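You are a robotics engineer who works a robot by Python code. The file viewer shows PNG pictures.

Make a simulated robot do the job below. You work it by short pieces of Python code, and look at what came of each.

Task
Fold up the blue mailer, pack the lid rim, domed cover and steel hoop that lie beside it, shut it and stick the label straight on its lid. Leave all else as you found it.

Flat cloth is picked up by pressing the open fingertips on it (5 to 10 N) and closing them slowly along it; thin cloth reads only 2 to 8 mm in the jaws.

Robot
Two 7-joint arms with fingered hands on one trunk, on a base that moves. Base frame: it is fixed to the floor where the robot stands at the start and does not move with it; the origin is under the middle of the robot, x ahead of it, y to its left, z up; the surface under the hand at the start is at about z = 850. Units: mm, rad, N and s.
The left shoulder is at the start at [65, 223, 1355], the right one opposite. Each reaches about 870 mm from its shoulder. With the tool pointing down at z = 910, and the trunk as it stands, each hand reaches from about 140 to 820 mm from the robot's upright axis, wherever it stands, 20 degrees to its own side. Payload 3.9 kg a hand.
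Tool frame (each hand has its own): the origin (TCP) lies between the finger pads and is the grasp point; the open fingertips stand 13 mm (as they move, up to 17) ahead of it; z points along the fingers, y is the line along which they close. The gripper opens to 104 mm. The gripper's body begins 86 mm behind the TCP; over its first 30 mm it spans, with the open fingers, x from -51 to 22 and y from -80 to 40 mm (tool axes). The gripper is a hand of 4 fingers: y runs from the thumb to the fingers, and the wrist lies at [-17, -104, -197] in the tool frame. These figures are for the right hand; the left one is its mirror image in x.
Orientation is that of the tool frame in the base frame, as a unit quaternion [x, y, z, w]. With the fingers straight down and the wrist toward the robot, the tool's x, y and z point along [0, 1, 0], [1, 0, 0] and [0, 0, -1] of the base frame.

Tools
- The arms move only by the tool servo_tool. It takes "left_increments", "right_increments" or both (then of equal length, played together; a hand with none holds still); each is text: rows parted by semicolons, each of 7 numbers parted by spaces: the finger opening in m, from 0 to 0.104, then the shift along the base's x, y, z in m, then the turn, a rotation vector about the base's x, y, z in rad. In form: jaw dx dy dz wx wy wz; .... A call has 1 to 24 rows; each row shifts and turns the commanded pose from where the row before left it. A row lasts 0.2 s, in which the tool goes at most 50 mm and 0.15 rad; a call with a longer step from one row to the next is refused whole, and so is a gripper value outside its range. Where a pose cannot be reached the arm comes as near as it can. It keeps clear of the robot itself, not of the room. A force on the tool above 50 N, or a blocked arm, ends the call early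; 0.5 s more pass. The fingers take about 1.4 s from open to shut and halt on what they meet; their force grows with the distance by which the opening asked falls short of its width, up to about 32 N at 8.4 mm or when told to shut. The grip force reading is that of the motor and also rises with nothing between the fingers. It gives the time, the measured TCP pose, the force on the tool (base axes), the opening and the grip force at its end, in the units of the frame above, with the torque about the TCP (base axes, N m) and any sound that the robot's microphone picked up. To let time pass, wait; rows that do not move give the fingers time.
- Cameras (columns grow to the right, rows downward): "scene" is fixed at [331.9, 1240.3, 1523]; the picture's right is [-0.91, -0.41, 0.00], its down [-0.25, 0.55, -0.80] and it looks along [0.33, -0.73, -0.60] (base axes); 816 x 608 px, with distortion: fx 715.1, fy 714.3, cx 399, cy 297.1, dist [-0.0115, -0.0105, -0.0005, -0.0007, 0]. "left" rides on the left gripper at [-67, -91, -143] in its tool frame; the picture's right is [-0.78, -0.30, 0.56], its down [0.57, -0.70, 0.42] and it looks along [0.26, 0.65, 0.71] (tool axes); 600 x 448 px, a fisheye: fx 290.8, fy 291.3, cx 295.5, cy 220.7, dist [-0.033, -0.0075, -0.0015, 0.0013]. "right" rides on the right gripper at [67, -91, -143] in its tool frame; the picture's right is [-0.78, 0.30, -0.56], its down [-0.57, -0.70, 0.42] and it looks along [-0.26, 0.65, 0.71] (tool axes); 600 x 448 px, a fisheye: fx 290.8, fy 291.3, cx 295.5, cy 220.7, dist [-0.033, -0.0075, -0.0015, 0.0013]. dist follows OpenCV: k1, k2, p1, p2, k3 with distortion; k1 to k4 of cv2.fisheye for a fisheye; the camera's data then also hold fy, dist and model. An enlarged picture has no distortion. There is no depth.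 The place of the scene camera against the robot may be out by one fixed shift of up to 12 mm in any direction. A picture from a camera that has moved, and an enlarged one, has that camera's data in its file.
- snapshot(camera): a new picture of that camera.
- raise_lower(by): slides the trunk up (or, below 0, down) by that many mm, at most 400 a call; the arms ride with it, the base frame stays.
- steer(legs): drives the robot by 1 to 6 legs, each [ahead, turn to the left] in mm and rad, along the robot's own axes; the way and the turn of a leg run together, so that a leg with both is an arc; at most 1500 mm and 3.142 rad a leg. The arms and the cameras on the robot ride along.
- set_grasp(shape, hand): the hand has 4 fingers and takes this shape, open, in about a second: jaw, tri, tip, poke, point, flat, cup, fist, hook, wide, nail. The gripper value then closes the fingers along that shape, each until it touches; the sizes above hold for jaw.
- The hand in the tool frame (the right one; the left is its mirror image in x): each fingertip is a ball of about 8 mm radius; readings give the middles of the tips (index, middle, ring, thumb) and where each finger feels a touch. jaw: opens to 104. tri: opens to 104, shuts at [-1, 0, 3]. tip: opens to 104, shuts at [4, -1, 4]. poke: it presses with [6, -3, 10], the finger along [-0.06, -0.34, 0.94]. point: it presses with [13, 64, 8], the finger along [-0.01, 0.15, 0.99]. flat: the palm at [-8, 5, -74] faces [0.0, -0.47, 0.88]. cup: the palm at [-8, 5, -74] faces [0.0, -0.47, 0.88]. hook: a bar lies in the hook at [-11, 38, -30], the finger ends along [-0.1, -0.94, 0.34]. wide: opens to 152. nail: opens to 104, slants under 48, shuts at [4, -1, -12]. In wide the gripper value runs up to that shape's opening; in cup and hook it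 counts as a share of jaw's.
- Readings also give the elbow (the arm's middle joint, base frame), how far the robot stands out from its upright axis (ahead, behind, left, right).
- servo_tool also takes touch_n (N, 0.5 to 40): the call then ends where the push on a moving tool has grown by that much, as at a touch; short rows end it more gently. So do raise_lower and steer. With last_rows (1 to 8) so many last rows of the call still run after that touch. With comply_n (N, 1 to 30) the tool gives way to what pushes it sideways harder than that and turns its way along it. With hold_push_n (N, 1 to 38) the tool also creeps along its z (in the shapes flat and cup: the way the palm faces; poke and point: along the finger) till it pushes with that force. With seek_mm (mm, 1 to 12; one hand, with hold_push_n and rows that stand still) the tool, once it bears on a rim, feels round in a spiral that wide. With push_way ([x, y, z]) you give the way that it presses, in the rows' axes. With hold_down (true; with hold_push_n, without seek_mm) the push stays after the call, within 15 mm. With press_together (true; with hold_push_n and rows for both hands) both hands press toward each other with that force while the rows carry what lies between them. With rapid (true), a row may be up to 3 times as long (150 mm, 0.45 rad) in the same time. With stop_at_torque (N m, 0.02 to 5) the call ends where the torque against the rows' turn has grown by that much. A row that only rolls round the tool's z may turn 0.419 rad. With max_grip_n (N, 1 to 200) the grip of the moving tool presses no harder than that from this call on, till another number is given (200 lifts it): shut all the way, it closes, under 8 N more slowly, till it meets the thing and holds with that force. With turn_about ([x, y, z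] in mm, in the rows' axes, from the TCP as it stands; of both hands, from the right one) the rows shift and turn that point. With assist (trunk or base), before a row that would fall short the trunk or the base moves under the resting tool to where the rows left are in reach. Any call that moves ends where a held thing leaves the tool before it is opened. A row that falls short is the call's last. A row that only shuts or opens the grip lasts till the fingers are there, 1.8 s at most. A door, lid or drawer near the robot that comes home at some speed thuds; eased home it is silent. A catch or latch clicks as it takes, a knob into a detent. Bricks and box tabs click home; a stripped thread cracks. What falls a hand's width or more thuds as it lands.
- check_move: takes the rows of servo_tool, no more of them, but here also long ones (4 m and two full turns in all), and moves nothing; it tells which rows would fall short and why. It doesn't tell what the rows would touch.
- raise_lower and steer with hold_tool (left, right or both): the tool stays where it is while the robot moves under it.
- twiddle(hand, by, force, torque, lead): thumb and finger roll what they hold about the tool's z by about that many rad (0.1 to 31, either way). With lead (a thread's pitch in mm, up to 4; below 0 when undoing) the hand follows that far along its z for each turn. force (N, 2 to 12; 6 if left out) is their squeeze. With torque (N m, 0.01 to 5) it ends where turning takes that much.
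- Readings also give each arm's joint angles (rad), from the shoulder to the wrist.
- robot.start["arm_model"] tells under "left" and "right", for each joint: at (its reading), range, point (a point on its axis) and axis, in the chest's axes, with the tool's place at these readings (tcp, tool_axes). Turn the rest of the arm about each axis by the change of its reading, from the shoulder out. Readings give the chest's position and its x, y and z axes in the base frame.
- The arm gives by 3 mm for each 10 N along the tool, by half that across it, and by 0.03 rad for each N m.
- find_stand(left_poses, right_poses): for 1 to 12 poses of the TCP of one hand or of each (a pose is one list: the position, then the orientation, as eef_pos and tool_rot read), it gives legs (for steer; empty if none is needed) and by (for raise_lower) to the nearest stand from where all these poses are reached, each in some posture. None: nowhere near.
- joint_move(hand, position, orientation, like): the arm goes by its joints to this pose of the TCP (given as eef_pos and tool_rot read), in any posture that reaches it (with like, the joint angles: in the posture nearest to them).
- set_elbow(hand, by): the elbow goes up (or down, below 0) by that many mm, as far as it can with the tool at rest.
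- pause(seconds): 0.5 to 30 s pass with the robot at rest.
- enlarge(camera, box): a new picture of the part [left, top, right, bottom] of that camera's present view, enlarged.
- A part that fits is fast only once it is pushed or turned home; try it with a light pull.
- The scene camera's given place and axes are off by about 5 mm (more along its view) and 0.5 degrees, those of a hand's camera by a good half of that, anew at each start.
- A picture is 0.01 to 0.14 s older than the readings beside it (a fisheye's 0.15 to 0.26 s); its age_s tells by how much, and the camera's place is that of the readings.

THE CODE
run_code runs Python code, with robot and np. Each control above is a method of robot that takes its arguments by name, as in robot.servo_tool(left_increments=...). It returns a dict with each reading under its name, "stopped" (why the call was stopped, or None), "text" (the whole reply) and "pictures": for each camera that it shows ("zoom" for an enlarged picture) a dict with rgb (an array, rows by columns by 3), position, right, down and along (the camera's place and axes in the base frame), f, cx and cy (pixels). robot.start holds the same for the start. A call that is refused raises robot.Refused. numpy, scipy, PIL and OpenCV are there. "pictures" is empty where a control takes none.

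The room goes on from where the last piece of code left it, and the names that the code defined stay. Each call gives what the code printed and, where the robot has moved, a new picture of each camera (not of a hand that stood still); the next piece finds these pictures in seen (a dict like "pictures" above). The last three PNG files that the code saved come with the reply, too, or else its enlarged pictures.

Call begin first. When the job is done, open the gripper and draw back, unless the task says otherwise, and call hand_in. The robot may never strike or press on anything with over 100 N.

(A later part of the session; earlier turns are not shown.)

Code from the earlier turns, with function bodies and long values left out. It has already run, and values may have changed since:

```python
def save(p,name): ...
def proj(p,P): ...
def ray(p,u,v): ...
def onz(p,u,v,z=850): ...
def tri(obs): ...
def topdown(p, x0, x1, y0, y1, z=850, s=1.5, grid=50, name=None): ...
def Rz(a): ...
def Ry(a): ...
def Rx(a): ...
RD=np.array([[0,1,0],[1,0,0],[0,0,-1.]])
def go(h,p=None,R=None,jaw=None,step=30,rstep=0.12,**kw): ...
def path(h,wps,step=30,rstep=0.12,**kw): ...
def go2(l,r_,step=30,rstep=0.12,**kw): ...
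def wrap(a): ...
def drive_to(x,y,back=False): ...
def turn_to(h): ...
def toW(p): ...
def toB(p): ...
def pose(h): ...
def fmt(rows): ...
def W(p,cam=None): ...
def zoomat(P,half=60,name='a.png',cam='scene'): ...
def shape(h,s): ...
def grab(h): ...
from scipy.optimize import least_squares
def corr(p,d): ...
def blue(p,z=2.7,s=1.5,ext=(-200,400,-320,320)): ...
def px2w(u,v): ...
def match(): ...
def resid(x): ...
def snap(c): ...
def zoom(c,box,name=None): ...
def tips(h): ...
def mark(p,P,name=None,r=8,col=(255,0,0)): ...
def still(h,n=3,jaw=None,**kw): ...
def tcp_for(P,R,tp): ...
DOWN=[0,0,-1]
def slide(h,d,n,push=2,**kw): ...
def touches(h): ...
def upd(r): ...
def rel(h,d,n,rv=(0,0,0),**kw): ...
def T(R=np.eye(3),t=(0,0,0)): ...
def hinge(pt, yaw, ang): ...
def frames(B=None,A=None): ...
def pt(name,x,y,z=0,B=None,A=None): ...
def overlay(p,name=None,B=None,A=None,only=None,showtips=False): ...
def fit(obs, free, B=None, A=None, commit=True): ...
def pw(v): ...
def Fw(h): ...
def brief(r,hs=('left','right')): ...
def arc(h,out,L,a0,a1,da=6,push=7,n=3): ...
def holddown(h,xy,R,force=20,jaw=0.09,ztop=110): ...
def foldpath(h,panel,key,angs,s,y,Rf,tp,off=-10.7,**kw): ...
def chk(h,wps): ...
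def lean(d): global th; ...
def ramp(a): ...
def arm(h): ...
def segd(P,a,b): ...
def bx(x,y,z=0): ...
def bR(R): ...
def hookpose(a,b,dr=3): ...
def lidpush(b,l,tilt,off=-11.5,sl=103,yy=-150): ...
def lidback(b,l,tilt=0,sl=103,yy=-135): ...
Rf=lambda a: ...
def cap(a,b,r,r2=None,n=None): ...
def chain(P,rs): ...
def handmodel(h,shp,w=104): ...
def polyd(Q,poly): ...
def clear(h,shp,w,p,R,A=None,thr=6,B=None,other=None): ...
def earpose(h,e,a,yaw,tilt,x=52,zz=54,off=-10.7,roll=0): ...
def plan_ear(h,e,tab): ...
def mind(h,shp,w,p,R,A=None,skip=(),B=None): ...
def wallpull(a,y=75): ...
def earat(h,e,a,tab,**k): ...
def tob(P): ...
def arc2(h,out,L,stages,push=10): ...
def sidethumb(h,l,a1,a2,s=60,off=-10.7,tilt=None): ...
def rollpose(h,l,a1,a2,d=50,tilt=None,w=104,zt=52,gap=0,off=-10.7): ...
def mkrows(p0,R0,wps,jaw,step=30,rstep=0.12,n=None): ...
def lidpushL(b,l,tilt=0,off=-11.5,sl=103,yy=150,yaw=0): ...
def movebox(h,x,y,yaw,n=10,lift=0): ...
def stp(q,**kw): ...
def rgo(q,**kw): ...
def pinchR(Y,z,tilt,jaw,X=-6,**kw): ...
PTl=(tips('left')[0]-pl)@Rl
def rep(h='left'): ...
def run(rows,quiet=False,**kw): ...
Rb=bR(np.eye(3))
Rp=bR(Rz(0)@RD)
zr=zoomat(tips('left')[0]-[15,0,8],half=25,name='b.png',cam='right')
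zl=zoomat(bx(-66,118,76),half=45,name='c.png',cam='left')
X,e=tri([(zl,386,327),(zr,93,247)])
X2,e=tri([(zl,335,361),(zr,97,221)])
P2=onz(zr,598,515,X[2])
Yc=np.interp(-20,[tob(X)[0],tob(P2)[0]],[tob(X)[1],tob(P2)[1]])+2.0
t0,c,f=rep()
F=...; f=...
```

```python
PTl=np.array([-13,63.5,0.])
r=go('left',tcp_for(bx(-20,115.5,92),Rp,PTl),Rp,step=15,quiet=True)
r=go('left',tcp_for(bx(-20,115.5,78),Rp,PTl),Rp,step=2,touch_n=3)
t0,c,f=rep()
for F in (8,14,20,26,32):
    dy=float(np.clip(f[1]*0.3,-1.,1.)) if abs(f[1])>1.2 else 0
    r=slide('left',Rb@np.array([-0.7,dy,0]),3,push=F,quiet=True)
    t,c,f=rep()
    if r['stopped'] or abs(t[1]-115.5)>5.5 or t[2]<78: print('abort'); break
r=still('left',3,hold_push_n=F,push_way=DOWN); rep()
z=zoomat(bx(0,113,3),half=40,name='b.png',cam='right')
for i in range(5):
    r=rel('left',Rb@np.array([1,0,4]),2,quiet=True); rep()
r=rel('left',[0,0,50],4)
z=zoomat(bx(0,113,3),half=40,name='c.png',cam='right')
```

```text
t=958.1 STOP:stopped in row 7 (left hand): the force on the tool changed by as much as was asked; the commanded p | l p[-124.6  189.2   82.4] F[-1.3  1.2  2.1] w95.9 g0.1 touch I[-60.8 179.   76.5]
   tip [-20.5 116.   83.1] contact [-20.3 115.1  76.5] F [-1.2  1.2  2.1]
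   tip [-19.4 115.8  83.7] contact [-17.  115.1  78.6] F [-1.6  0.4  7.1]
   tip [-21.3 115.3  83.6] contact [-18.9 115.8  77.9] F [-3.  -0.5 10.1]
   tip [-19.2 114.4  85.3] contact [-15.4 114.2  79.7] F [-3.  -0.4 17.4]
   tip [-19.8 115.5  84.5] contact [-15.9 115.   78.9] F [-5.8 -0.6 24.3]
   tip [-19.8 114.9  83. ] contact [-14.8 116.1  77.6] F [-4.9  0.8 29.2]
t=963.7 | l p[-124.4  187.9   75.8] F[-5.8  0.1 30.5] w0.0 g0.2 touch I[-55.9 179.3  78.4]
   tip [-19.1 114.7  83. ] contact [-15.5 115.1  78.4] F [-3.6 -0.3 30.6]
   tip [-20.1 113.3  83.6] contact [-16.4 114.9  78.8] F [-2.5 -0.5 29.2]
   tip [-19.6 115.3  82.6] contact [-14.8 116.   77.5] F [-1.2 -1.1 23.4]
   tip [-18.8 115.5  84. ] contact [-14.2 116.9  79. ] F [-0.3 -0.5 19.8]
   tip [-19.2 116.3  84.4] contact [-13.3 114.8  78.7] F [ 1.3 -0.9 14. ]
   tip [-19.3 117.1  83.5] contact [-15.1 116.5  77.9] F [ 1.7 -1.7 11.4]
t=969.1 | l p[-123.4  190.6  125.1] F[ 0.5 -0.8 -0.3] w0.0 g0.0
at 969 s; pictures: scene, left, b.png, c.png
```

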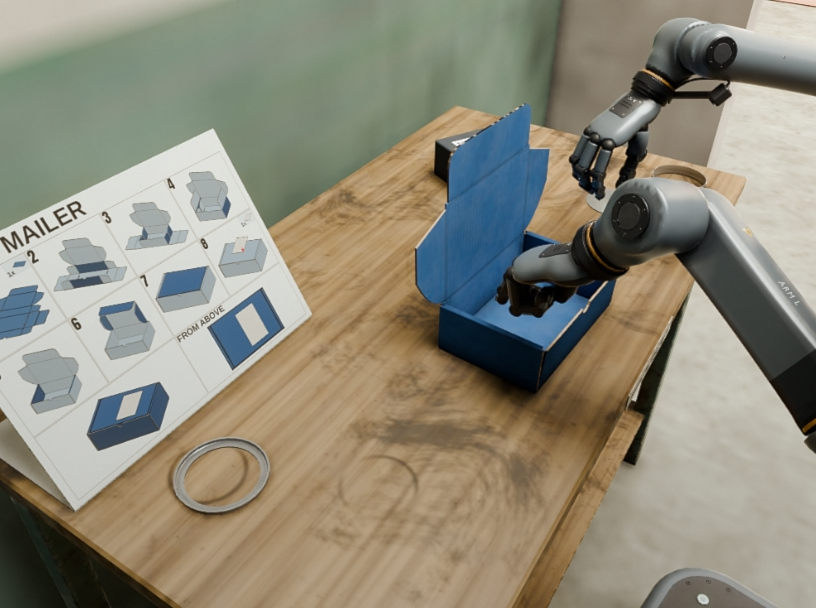

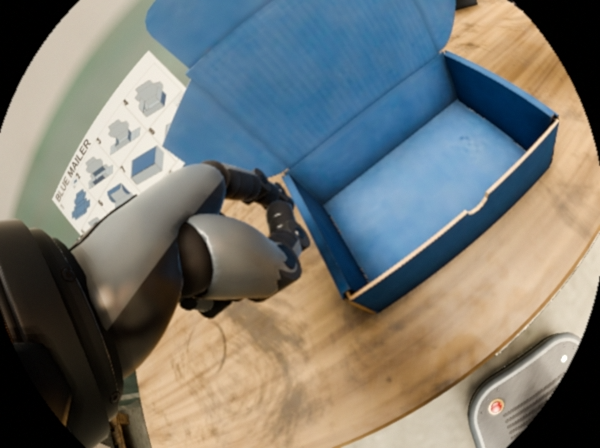

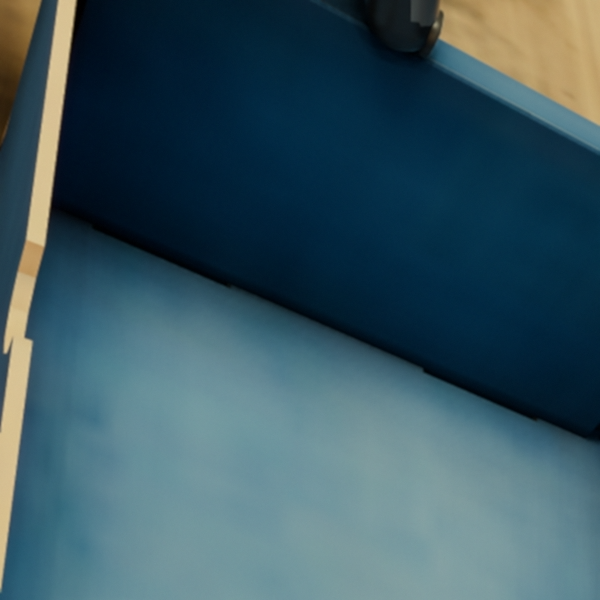

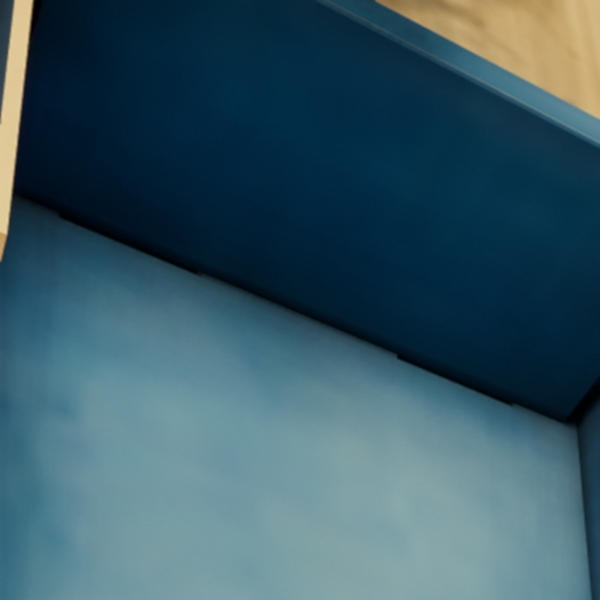

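```python
shape('left','nail')
r=go('left',[-60,330,150],Rz(10)@RD,jaw=0.04,quiet=True)
r=go('left',[-20,470,90],Rz(10)@RD)
r=go('right',[-40,-300,100],Rz(20)@RD)
r=upd(robot.pause(seconds=0.5))
zl=zoomat([70,545,5],half=90,name='a.png',cam='left')
zs=zoomat([70,545,5],half=68,name='b.png',cam='scene')
zr=zoomat([40,-347,5],half=90,name='c.png',cam='right')
```

```text
left nail [[-11.3, 58.3, 2.6], [10.6, -3.8, -47.0], [29.9, -6.6, -54.5], [-2.1, -54.3, 2.8]] 97.8 None
t=974.2 | l p[-21.5 470.1  87.6] F[-0.6 -0.5 -0.7] w40.4 g0.0
t=976.1 | r p[ -42.7 -301.3  100.3] F[ 0.  -0.7  0. ] w27.7 g0.0
at 977 s; pictures: scene, right, left, a.png, b.png, c.png
```

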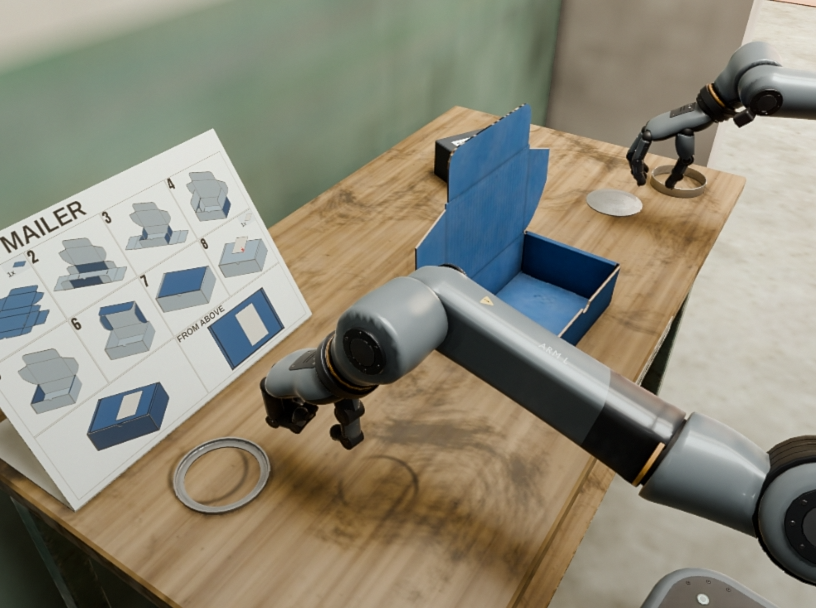

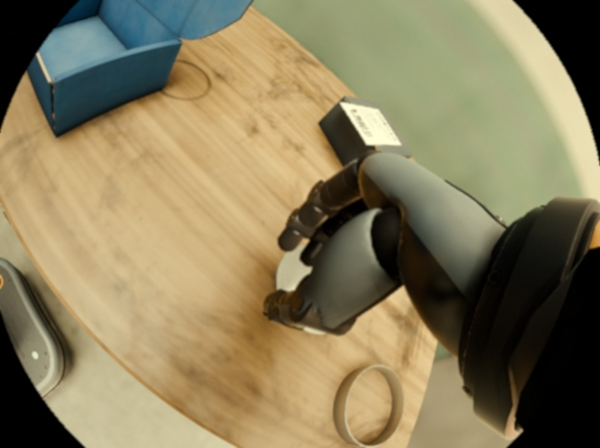

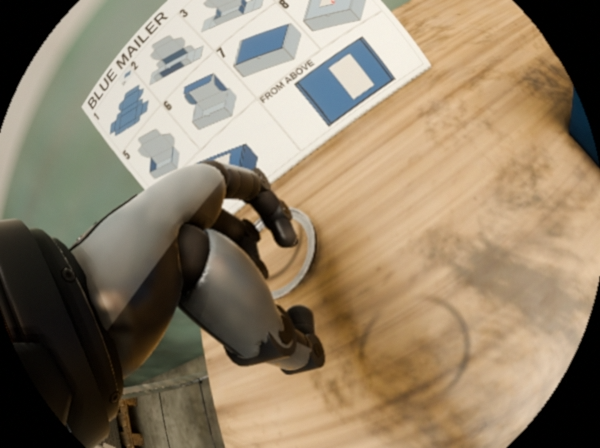

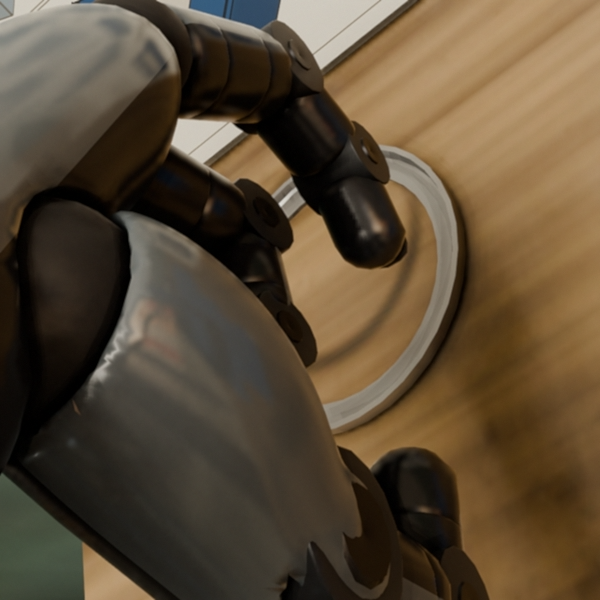

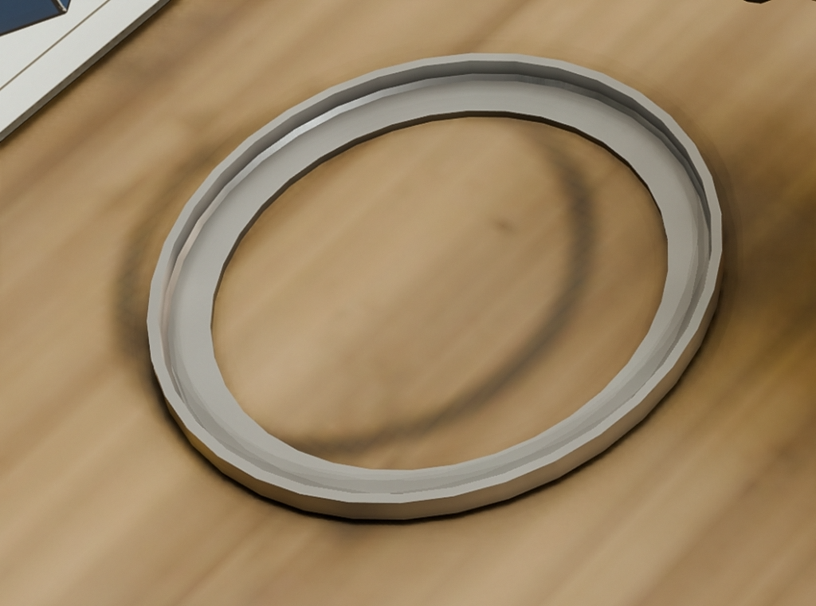

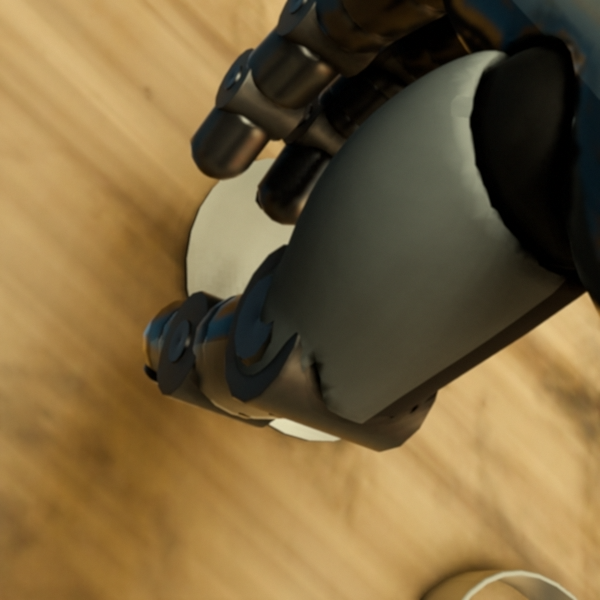

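```python
def circ(sets,c0):
    # sets: list of (pic,[(u,v)],r0,z or None); common centre
    def f(x):
        o=[];k=2
        for p,pts,r0,z in sets:
            rr=x[k];k+=1
            if z is None: zz=x[k];k+=1
            else: zz=z
            for u,v in pts: o.append(np.linalg.norm(onz(p,u,v,zz)[:2]-x[:2])-rr)
        return o
    x0=list(c0)
    for p,pts,r0,z in sets: x0+=[r0]+([5] if z is None else [])
    s=least_squares(f,x0); print(np.round(s.x,1),'rms',np.sqrt(np.mean(s.fun**2))); return s.x
x=circ([(zs,[(212,325),(500,111),(668,255),(400,469),(260,210),(620,150),(600,385),(250,420)],42,1.5),
        (zs,[(490,53),(722,250),(390,502),(147,320),(200,192),(660,105),(640,415),(215,445),(330,96)],54,None)],(70,545))
for q in [(380,519),(560,478),(690,365),(230,470)]: print(np.linalg.norm(onz(zs,*q,0)[:2]-x[:2]))
for q in [(385,146),(457,240),(415,375),(340,420)]: print(np.linalg.norm(onz(zl,*q,x[4])[:2]-x[:2]))
RIM=x[:2]
```

```text
[ 72.4 536.2  43.7  54.8   5.3] rms 0.7162086470598301
53.94596987661744
54.175370980088026
54.286344203821265
53.536234024715945
51.3066073348952
51.41924601940263
56.48242276537775
54.66108905569742
at 977 s; pictures: none, as the robot has not moved
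```

```python
RIM=np.array([71.5,537])
yw=15; Rr=Rz(yw)@RD; u=Rz(yw)@np.array([1.,0,0])
G=np.array([*RIM,0])-49*u
NM=np.array([-4,-1,-4.5])
pg=tcp_for(G,Rr,NM)
r=go('left',pg+[0,0,30],Rr,jaw=0.026)
r=still('left',3,quiet=True)
r=go('left',pg+[0,0,10],Rr,step=8)
r=upd(robot.pause(seconds=0.5))
print(r['left_fingertips'],tips('left'),G)
zl=zoomat(G,half=70,name='a.png',cam='left')
zs=zoomat(G,half=68,name='b.png',cam='scene')
```

```text
t=978.4 | l p[ 24.7 530.8  25.9] F[-0.1  0.3 -0.1] w26.4 g0.2
t=980.1 | l p[ 25.3 528.9   7.1] F[ 0.7  0.1 -0.2] w26.4 g0.2
[[-9.2, 19.3, -12.4], [10.5, -2.9, -45.8], [29.9, -6.6, -54.5], [-1.0, -21.4, -12.9]] [[ 46.3 525.   19.5]
 [ 19.8 538.4  52.9]
 [ 11.2 556.2  61.6]
 [  4.9 522.4  20. ]] [ 24.2 524.3   0. ]
at 981 s; pictures: scene, left, a.png, b.png
```

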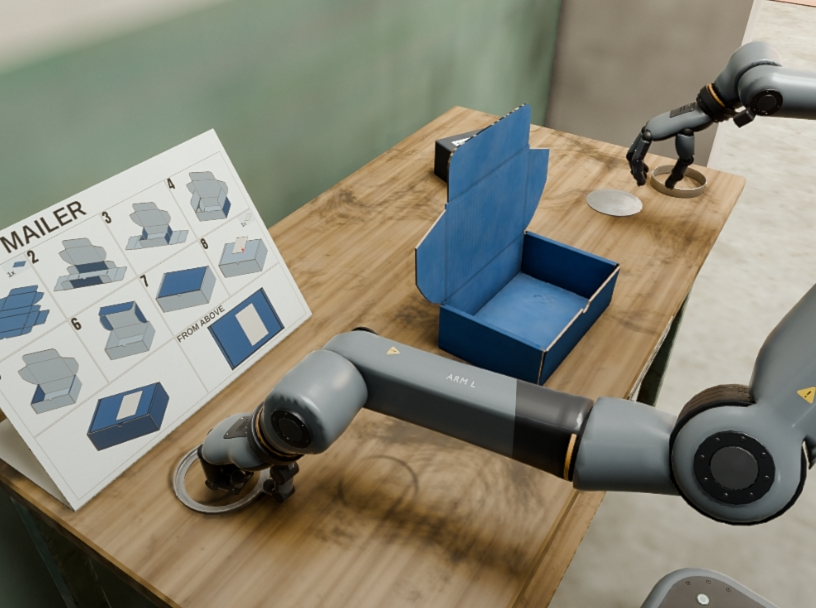

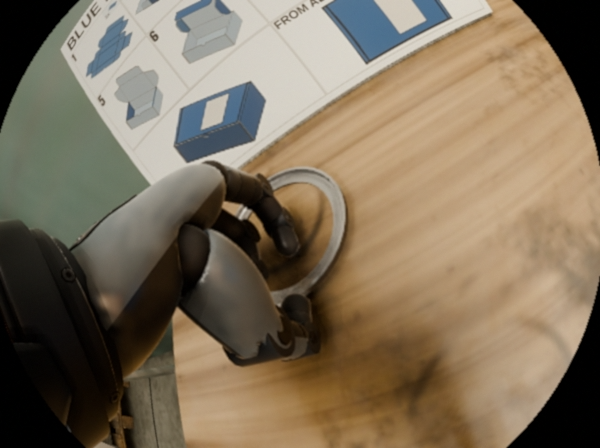

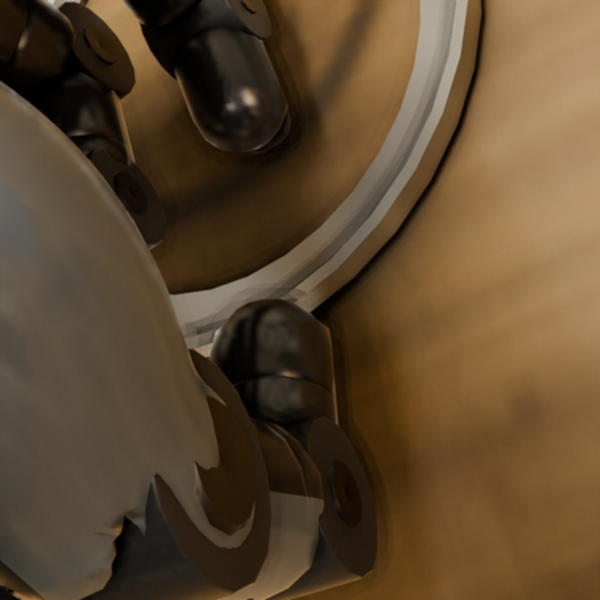

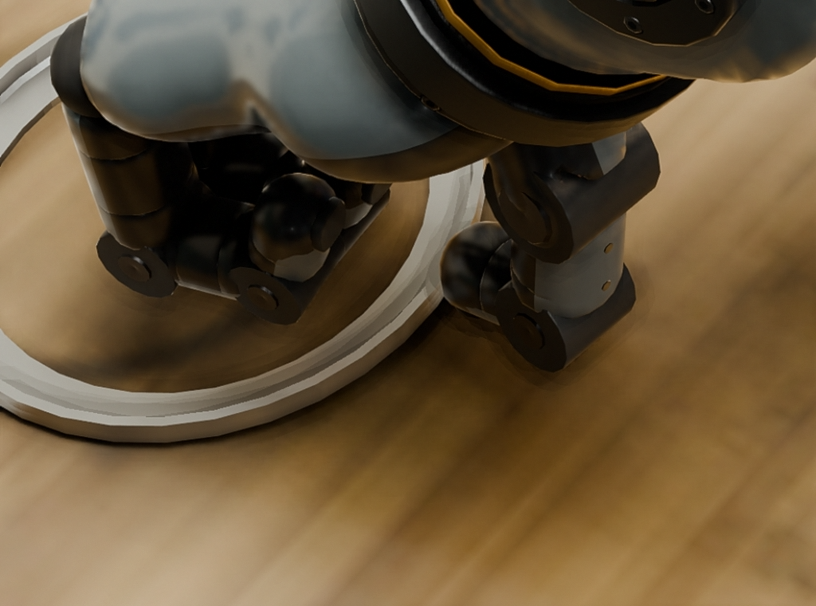

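```python
r=go('left',pose('left')[0]+[-1.5,0,-16],Rr,step=2,touch_n=2)
r=still('left',3,hold_push_n=3)
r=still('left',6,jaw=0.0,hold_push_n=3,max_grip_n=8)
print(r['left_fingertips'])
r=rel('left',[0,0,16],2)
r=rel('left',[0,0,16],2)
r=upd(robot.pause(seconds=0.5))
zl=zoomat(G+[30,0,30],half=110,name='a.png',cam='left')
zs=zoomat(G+[40,0,30],half=80,name='b.png',cam='scene')
```

```text
t=982.7 STOP:stopped in row 8 (left hand): the force on the tool changed by as much as was asked; the commanded p | l p[ 24.8 528.2  -4.2] F[1.3 0.7 1.1] w26.5 g0.0 touch T[ 11.2 517.9  -0.5]
t=983.8 | l p[ 25.3 528.4  -4.1] F[-0.1  0.2  2.2] w25.9 g0.1 touch I[ 44.1 521.7  -0.2] T[ 10.3 518.7  -0.4]
t=985.5 | l p[ 24.  527.3  -4.3] F[ 0.1 -0.2  3. ] w6.8 g8.3 touch I[ 28.2 521.4   2. ] T[ 17.6 524.5   5.9]
[[-8.0, 8.0, -13.4], [11.2, -3.4, -49.6], [30.4, -7.4, -57.7], [-0.9, -13.6, -14.0]]
t=986.4 | l p[ 24.5 527.7  11.1] F[ 0.4  0.8 -0.2] w3.8 g7.9 touch I[ 28.7 525.5  16.1] T[ 19.3 526.3  20.3]
t=987.5 | l p[ 24.2 528.   24.8] F[ 0.4  0.  -1.2] w3.7 g7.9 touch I[ 27.8 525.6  28.7] T[ 18.  525.7  30.6]
at 988 s; pictures: scene, left, a.png, b.png
```

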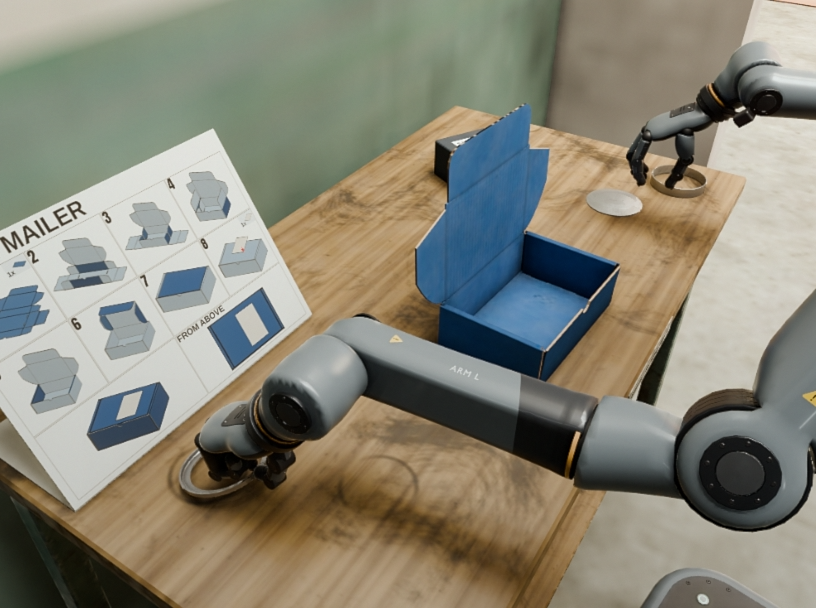

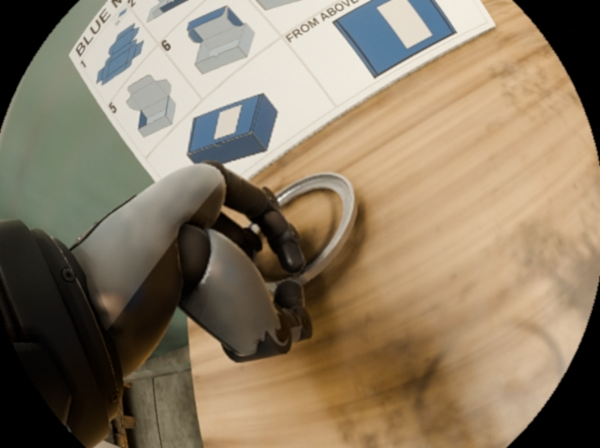

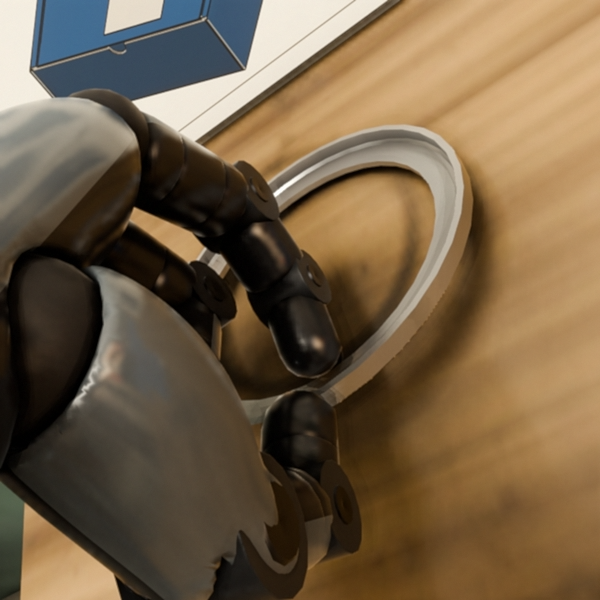

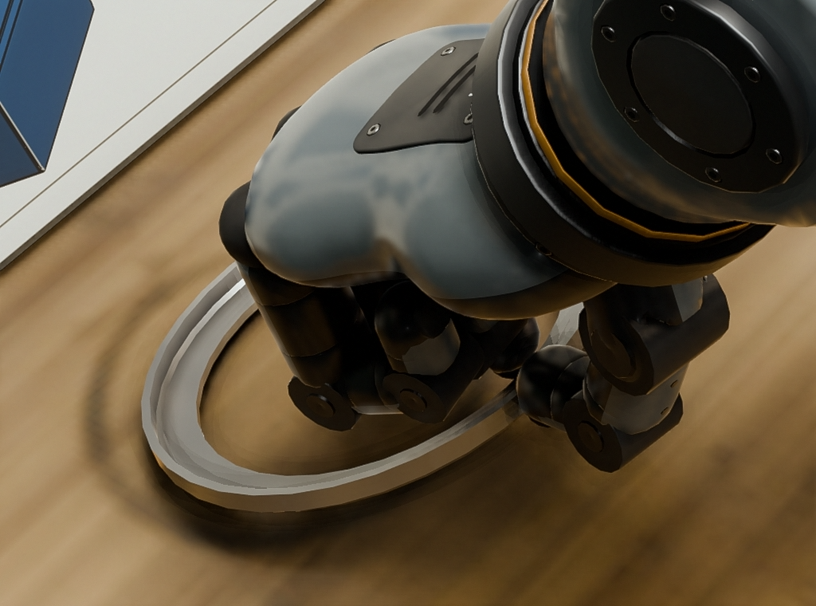

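```python
r=still('left',2,max_grip_n=13)
r=rel('left',[0,0,12],3)
r=rel('left',[0,0,12],3)
r=upd(robot.pause(seconds=0.5)); brief(r,('left',)); print(r['left_fingertips'])
zl=zoomat(G+[30,0,30],half=110,name='a.png',cam='left')
zs=zoomat(G+[40,0,30],half=80,name='b.png',cam='scene')
```

```text
t=988.5 | l p[ 24.3 528.1  24.9] F[ 0.4 -0.3 -0.4] w2.7 g13.2 touch I[ 28.1 525.7  28.8] T[ 17.  524.9  30.8]
t=989.5 | l p[ 24.6 528.9  38.5] F[-0.4  0.5 -0.9] w2.7 g13.3 touch I[ 27.8 527.5  42.5] T[ 18.3 526.2  44.2]
t=990.3 | l p[ 25.5 527.4  50. ] F[ 0.1 -0.3 -1.8] w2.7 g12.8 touch I[ 29.6 524.8  54. ] T[ 18.8 524.2  56.6]
t=990.8 | l p[ 25.5 527.4  49.9] F[-0.3 -0.2 -0.3] w2.7 g12.5 touch I[ 29.6 524.1  54.3] T[ 19.  524.9  55.9]
[[-8.9, 6.6, -11.0], [10.7, -2.5, -57.4], [29.8, -4.4, -63.7], [0.4, -11.9, -12.5]]
at 991 s; pictures: scene, left, a.png, b.png
```

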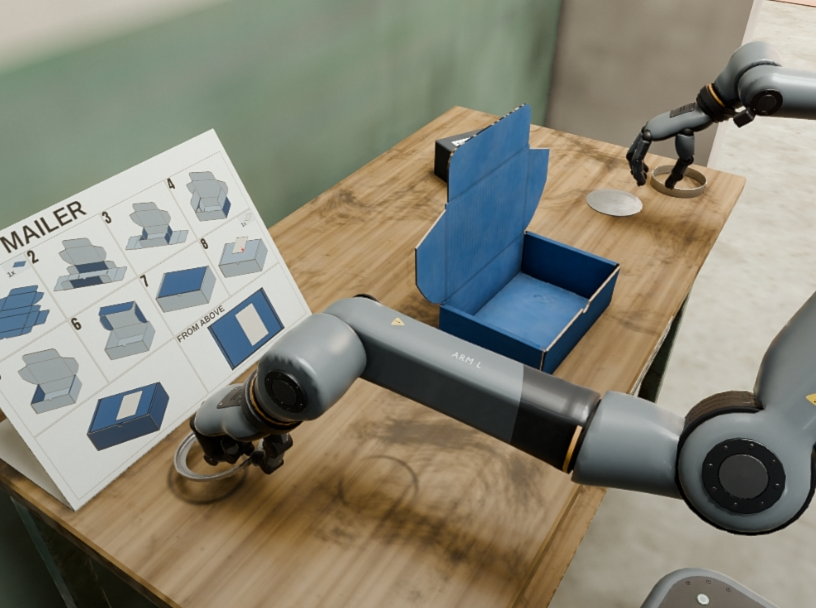

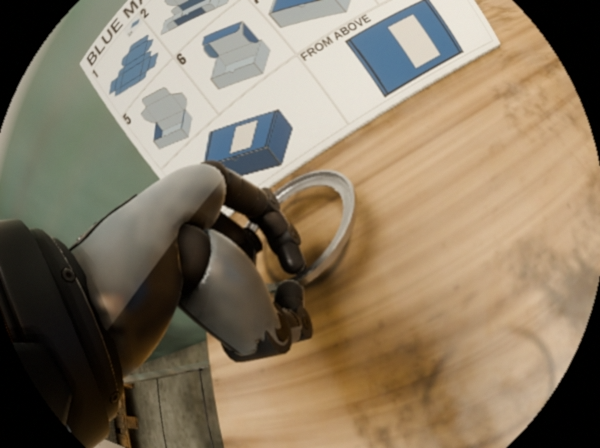

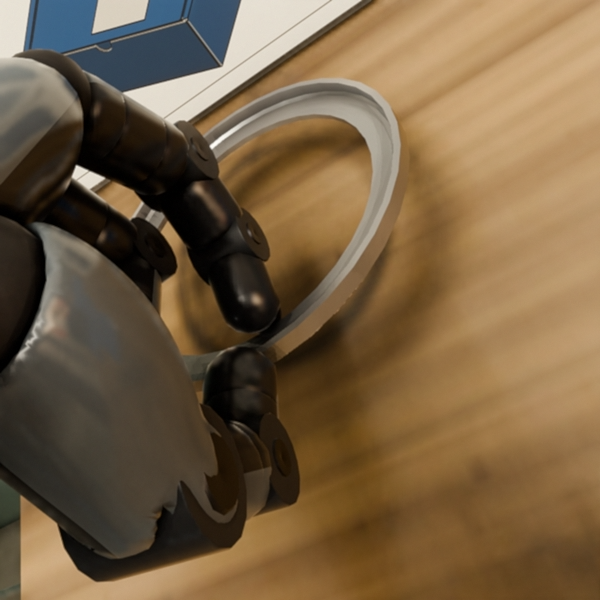

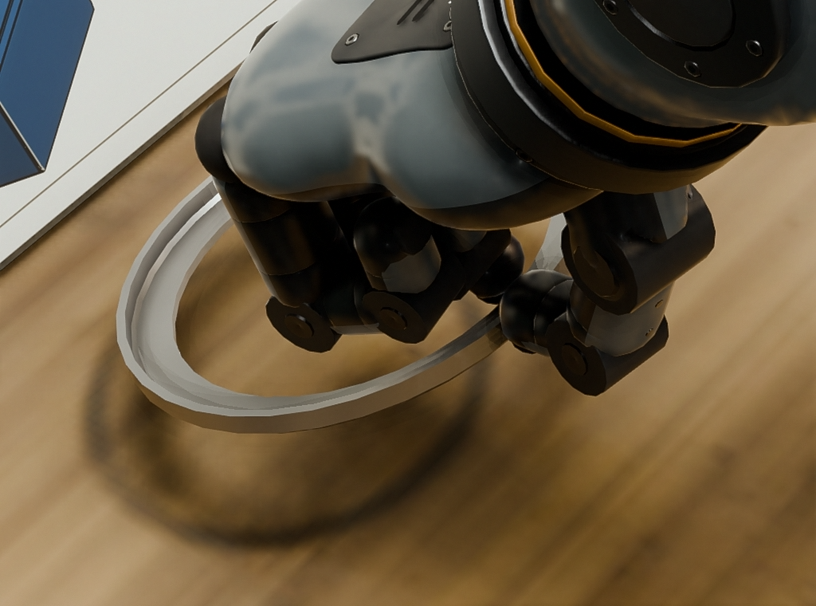

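```python
ps=snap('scene')
fit([(ps,(537,391),'base',(-77,121,-2.7)),(ps,(439,347),'base',(77,121,-2.7))],['x','y','yaw'])
Rb=bR(np.eye(3))
RL=bR(Rz(-90)@RD)
pin=bx(5,-20+49,0)
pA=tcp_for(pin+[0,0,125],RL,NM)
print(clear('left','nail',5,tcp_for(pin+[0,0,3],RL,NM),RL),'|',clear('left','nail',5,pA,RL))
wps=[(np.array([-10,470,75.]),Rz(-10)@RD),(np.array([-50,340,120.]),Rz(-60)@RD),(pA+Rb@np.array([-10,100,0]),RL),(pA,RL)]
chk('left',wps)
r=path('left',[(p,R,None) for p,R in wps],step=15,rstep=0.07)
r=upd(robot.pause(seconds=0.5)); brief(r,('left',))
pl=snap('left'); overlay(pl,'a.png',only=['base','f','b'])
```

```text
{'x': np.float64(-33.6), 'y': np.float64(61.7), 'yaw': np.float64(6.5)} res [0.1 0.1]
wrist-lid 4, wrist-dl -1, I-table 2, I-base -0, T-table 3, T-base 0 | wrist-tk 5
every row is in reach
left fingertips at the last pose, as now bent (base frame): [[512.0, 412.0, 982.0], [532.0, 417.0, 1028.0], [551.0, 416.0, 1035.0], [523.0, 429.0, 984.0]]
t=991.6 STOP:stopped in row 2 (left hand): the held thing left the tool; the commanded pose is now the measured o | l p[ 24.  524.8  53.5] F[-0.3  0.3  0.2] w0.3 g12.4
t=992.2 | l p[ 23.5 524.6  53.8] F[ 0.1 -0.2 -0.2] w0.3 g13.3
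at 992 s; pictures: scene, a.png
```

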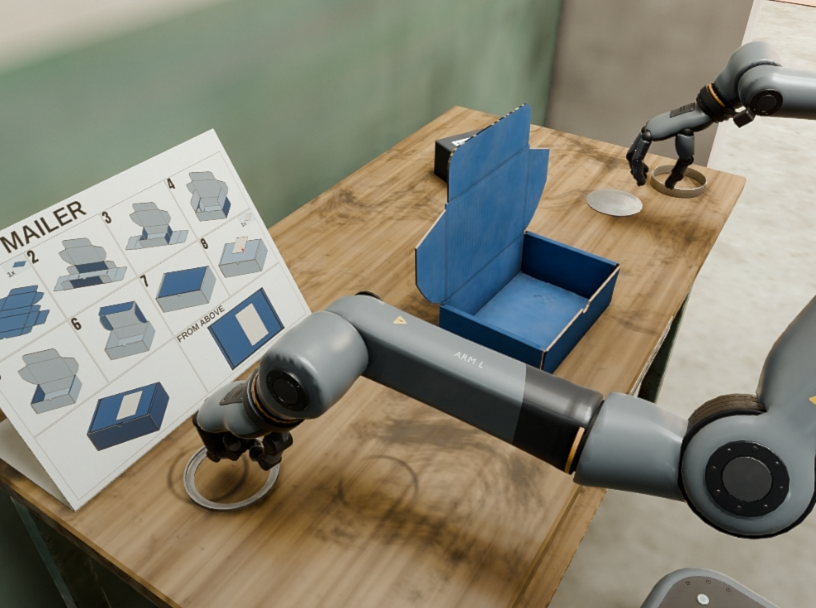

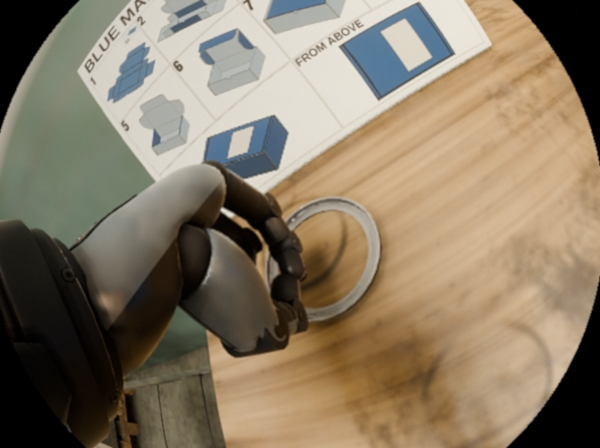

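```python
r=go('left',[-20,400,120],Rz(10)@RD,quiet=True)
shape('left','wide')
for j in (0.152,0.135,0.122,0.108):
    r=still('left',5,jaw=j,quiet=True); print(j,r['left_grip_width'],r['left_fingertips'])
r=still('left',5,jaw=0.135,quiet=True)
zs=zoomat([65,530,5],half=75,name='b.png',cam='scene')
```

```text
left wide [[-14.8, 79.4, -12.1], [11.2, 77.4, -9.9], [35.7, 72.0, -11.2], [1.1, -80.7, -9.8]] 143.0 None
0.152 151.6 [[-15.2, 83.1, -13.6], [10.6, 84.4, -12.7], [36.8, 83.0, -16.7], [0.2, -83.8, -14.1]]
0.135 134.4 [[-13.6, 74.2, -7.4], [10.8, 76.1, -6.1], [36.2, 75.4, -9.8], [-0.1, -77.0, -7.8]]
0.122 121.5 [[-13.3, 68.2, -1.9], [11.3, 68.8, -2.0], [36.1, 68.2, -4.7], [-0.5, -69.2, -3.6]]
0.108 106.1 [[-12.3, 58.4, 3.4], [11.1, 61.9, 3.6], [34.5, 62.4, -1.0], [-0.1, -62.5, 0.0]]
at 1004 s; pictures: scene, left, b.png
```

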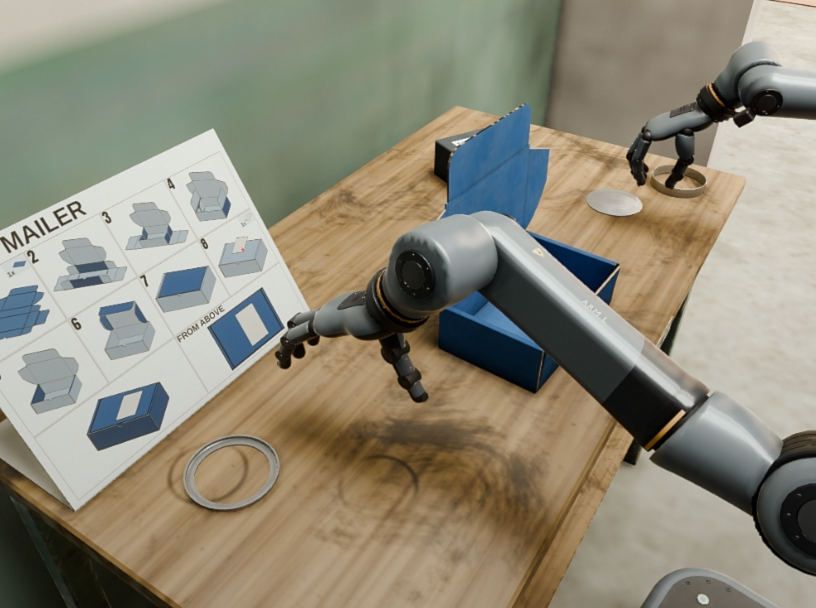

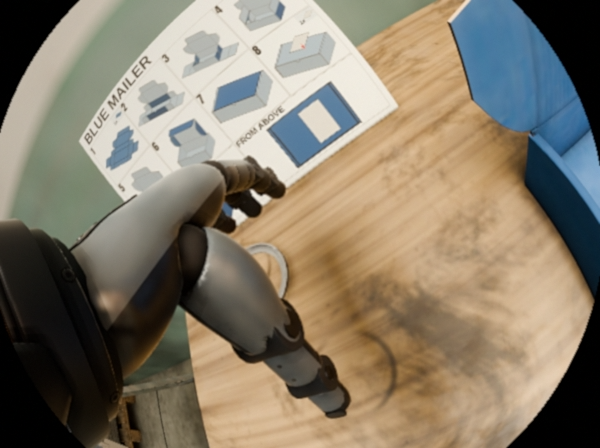

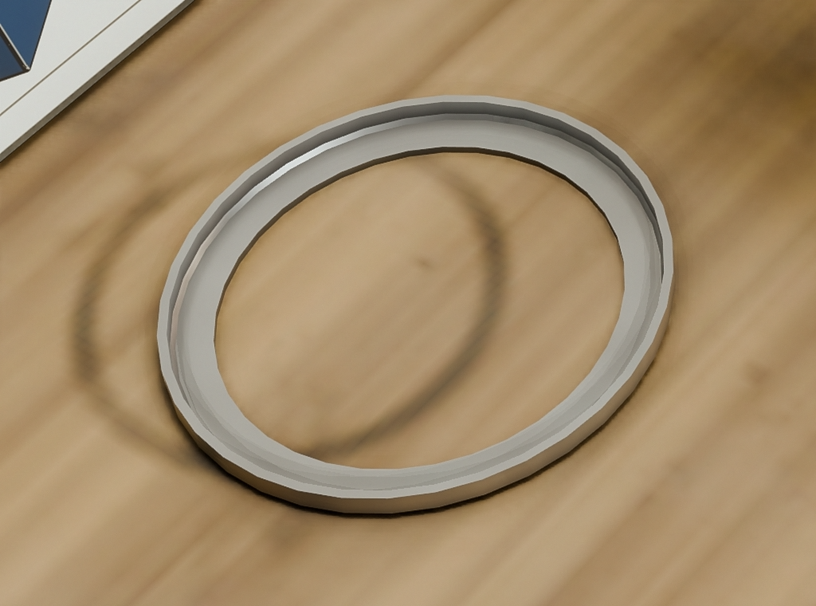

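```python
x=circ([(zs,[(215,335),(450,147),(624,275),(380,469),(262,235),(570,180),(575,390),(255,430)],43.7,1.5),
        (zs,[(450,95),(673,260),(360,497),(157,335),(200,220),(600,130),(600,415),(215,450),(310,130)],54,None)],(60,530))
RIM=x[:2]+[-0.8,0.8]
Rw=Rz(-40)@Ry(-1.2)@RD
pg=np.array([*RIM,0])-Rw@np.array([1,0,12.5])
print(pg)
r=go('left',pg+[0,0,50],Rw,jaw=0.120,quiet=True)
r=still('left',3,quiet=True)
r=go('left',pg+[0,0,8],Rw,step=10)
r=upd(robot.pause(seconds=0.5))
print(r['left_fingertips'],[np.linalg.norm(t[:2]-RIM) for t in tips('left')],tips('left')[:,2])
zl=zoomat([*RIM,0],half=120,name='a.png',cam='left')
zs=zoomat([*RIM,10],half=80,name='b.png',cam='scene')
```

```text
[ 66.3 526.9  43.6  54.9   6.9] rms 0.36964359313596395
[ 64.7 527.1  12.5]
t=1009.0 | l p[ 65.1 527.1  49.6] F[ 0.1  0.9 -0.2] w119.4 g0.1 | left hand out of reach, approached as far as the arm can=row 2 (row 2: the arm is stretched; short by 11.0 mm and 0.0 rad)
[[-13.1, 65.5, -1.8], [11.2, 68.3, -0.3], [36.6, 68.3, -4.2], [-0.3, -67.8, -3.3]] [np.float64(66.78390224843288), np.float64(68.91784088976173), np.float64(76.85486410566403), np.float64(68.00079349011023)] [52.9 51.4 55.1 51. ]
at 1010 s; pictures: scene, left, a.png, b.png
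```

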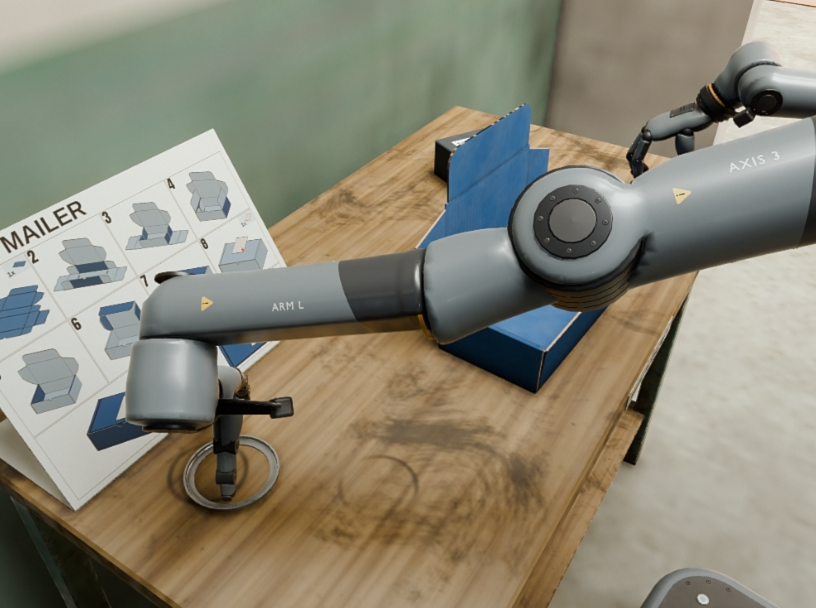

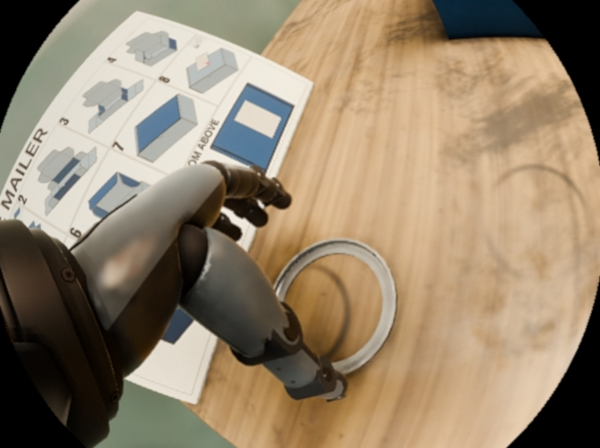

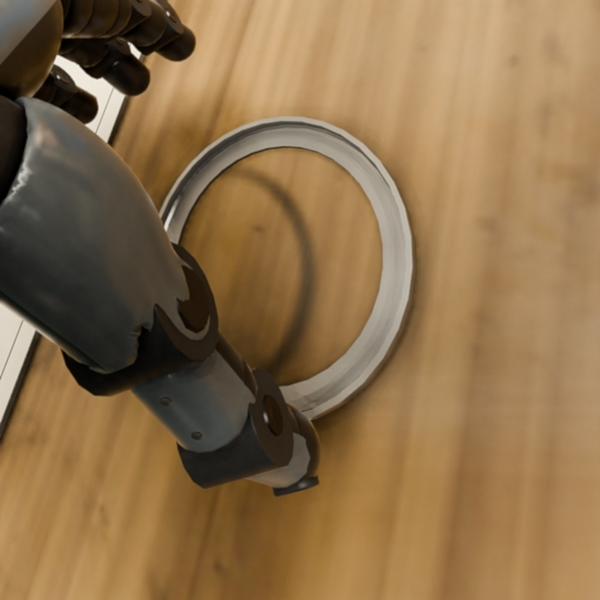

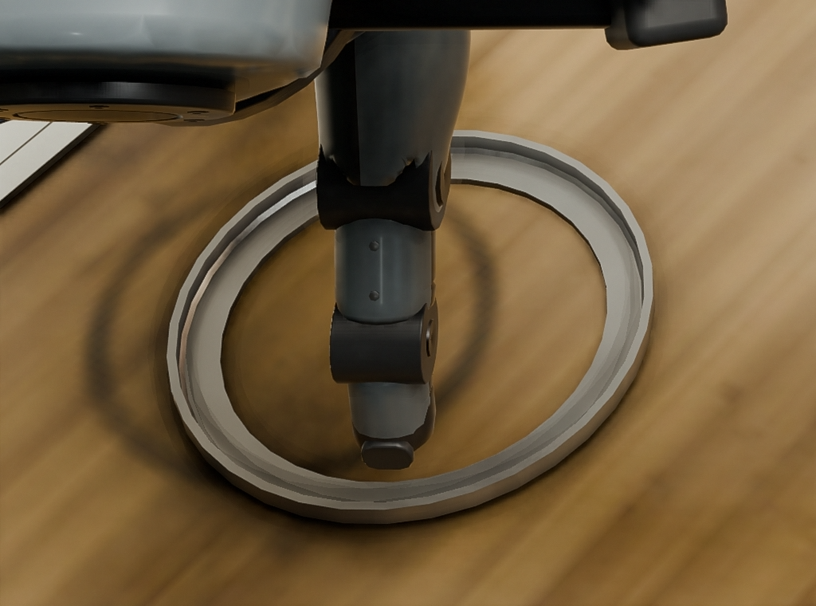

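```python
x=circ([(zl,[(280,147),(382,260),(330,368),(190,218),(350,178),(225,168)],43.7,1.5),(zl,[(285,117),(400,205),(412,270),(365,376),(165,205),(215,140),(350,135)],54,None)],(60,530))
RIM=(RIM+x[:2])/2
Rw=Rz(15)@Ry(-1.0)@RD
pg=np.array([*RIM,0])-Rw@np.array([0,0,12.5])
r=go('left',pg+[0,0,45],Rw)
r=go('left',pg+[0,0,6],Rw,step=10)
r=go('left',pg+[0,0,-10],Rw,step=2,touch_n=2)
print([np.linalg.norm(t[:2]-RIM) for t in tips('left')],tips('left')[:,2])
r=still('left',3,hold_push_n=3)
r=still('left',6,jaw=0.09,hold_push_n=3,max_grip_n=12)
print(r['left_fingertips'])
r=upd(robot.pause(seconds=0.5))
zl=zoomat([*RIM,0],half=130,name='a.png',cam='left')
zs=zoomat([*RIM,10],half=90,name='b.png',cam='scene')
```

```text
[ 64.7 529.   42.9  53.8   7.3] rms 0.5948546048693419
t=1011.8 | l p[ 63.7 526.4  58. ] F[-0.6 -0.4 -0.5] w119.4 g0.1
t=1013.0 | l p[ 66.2 529.8  18.6] F[ 0.5  0.1 -0.7] w119.4 g0.1
t=1015.5 STOP:stopped in row 9 (left hand): the force on the tool changed by as much as was asked; the commanded p | l p[ 64.3 528.7   6.4] F[0.5 0.5 0.8] w119.5 g0.1 touch T[ -1.3 511.   -0.4]
[np.float64(66.01945139049286), np.float64(68.51903930216537), np.float64(77.09951997117615), np.float64(68.48957703945462)] [ 9.5  8.6 12.1  8.4]
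t=1016.6 | l p[ 64.1 529.    7. ] F[-0.4  0.1  2.1] w121.7 g0.1 touch M[131.7 558.1   1.8] T[ -1.4 511.7   1.6]
t=1018.3 | l p[ 65.1 528.1   9.1] F[ 0.8 -0.1  5.2] w105.1 g11.6 touch I[115.7 529.8   3.3] M[124.1 555.7  -0.8] T[  7.4 511.6   6.5]
[[-12.6, 53.2, 5.1], [11.1, 60.3, 2.5], [34.5, 54.1, 0.8], [-0.3, -67.4, -2.1]]
at 1019 s; pictures: scene, left, a.png, b.png
```

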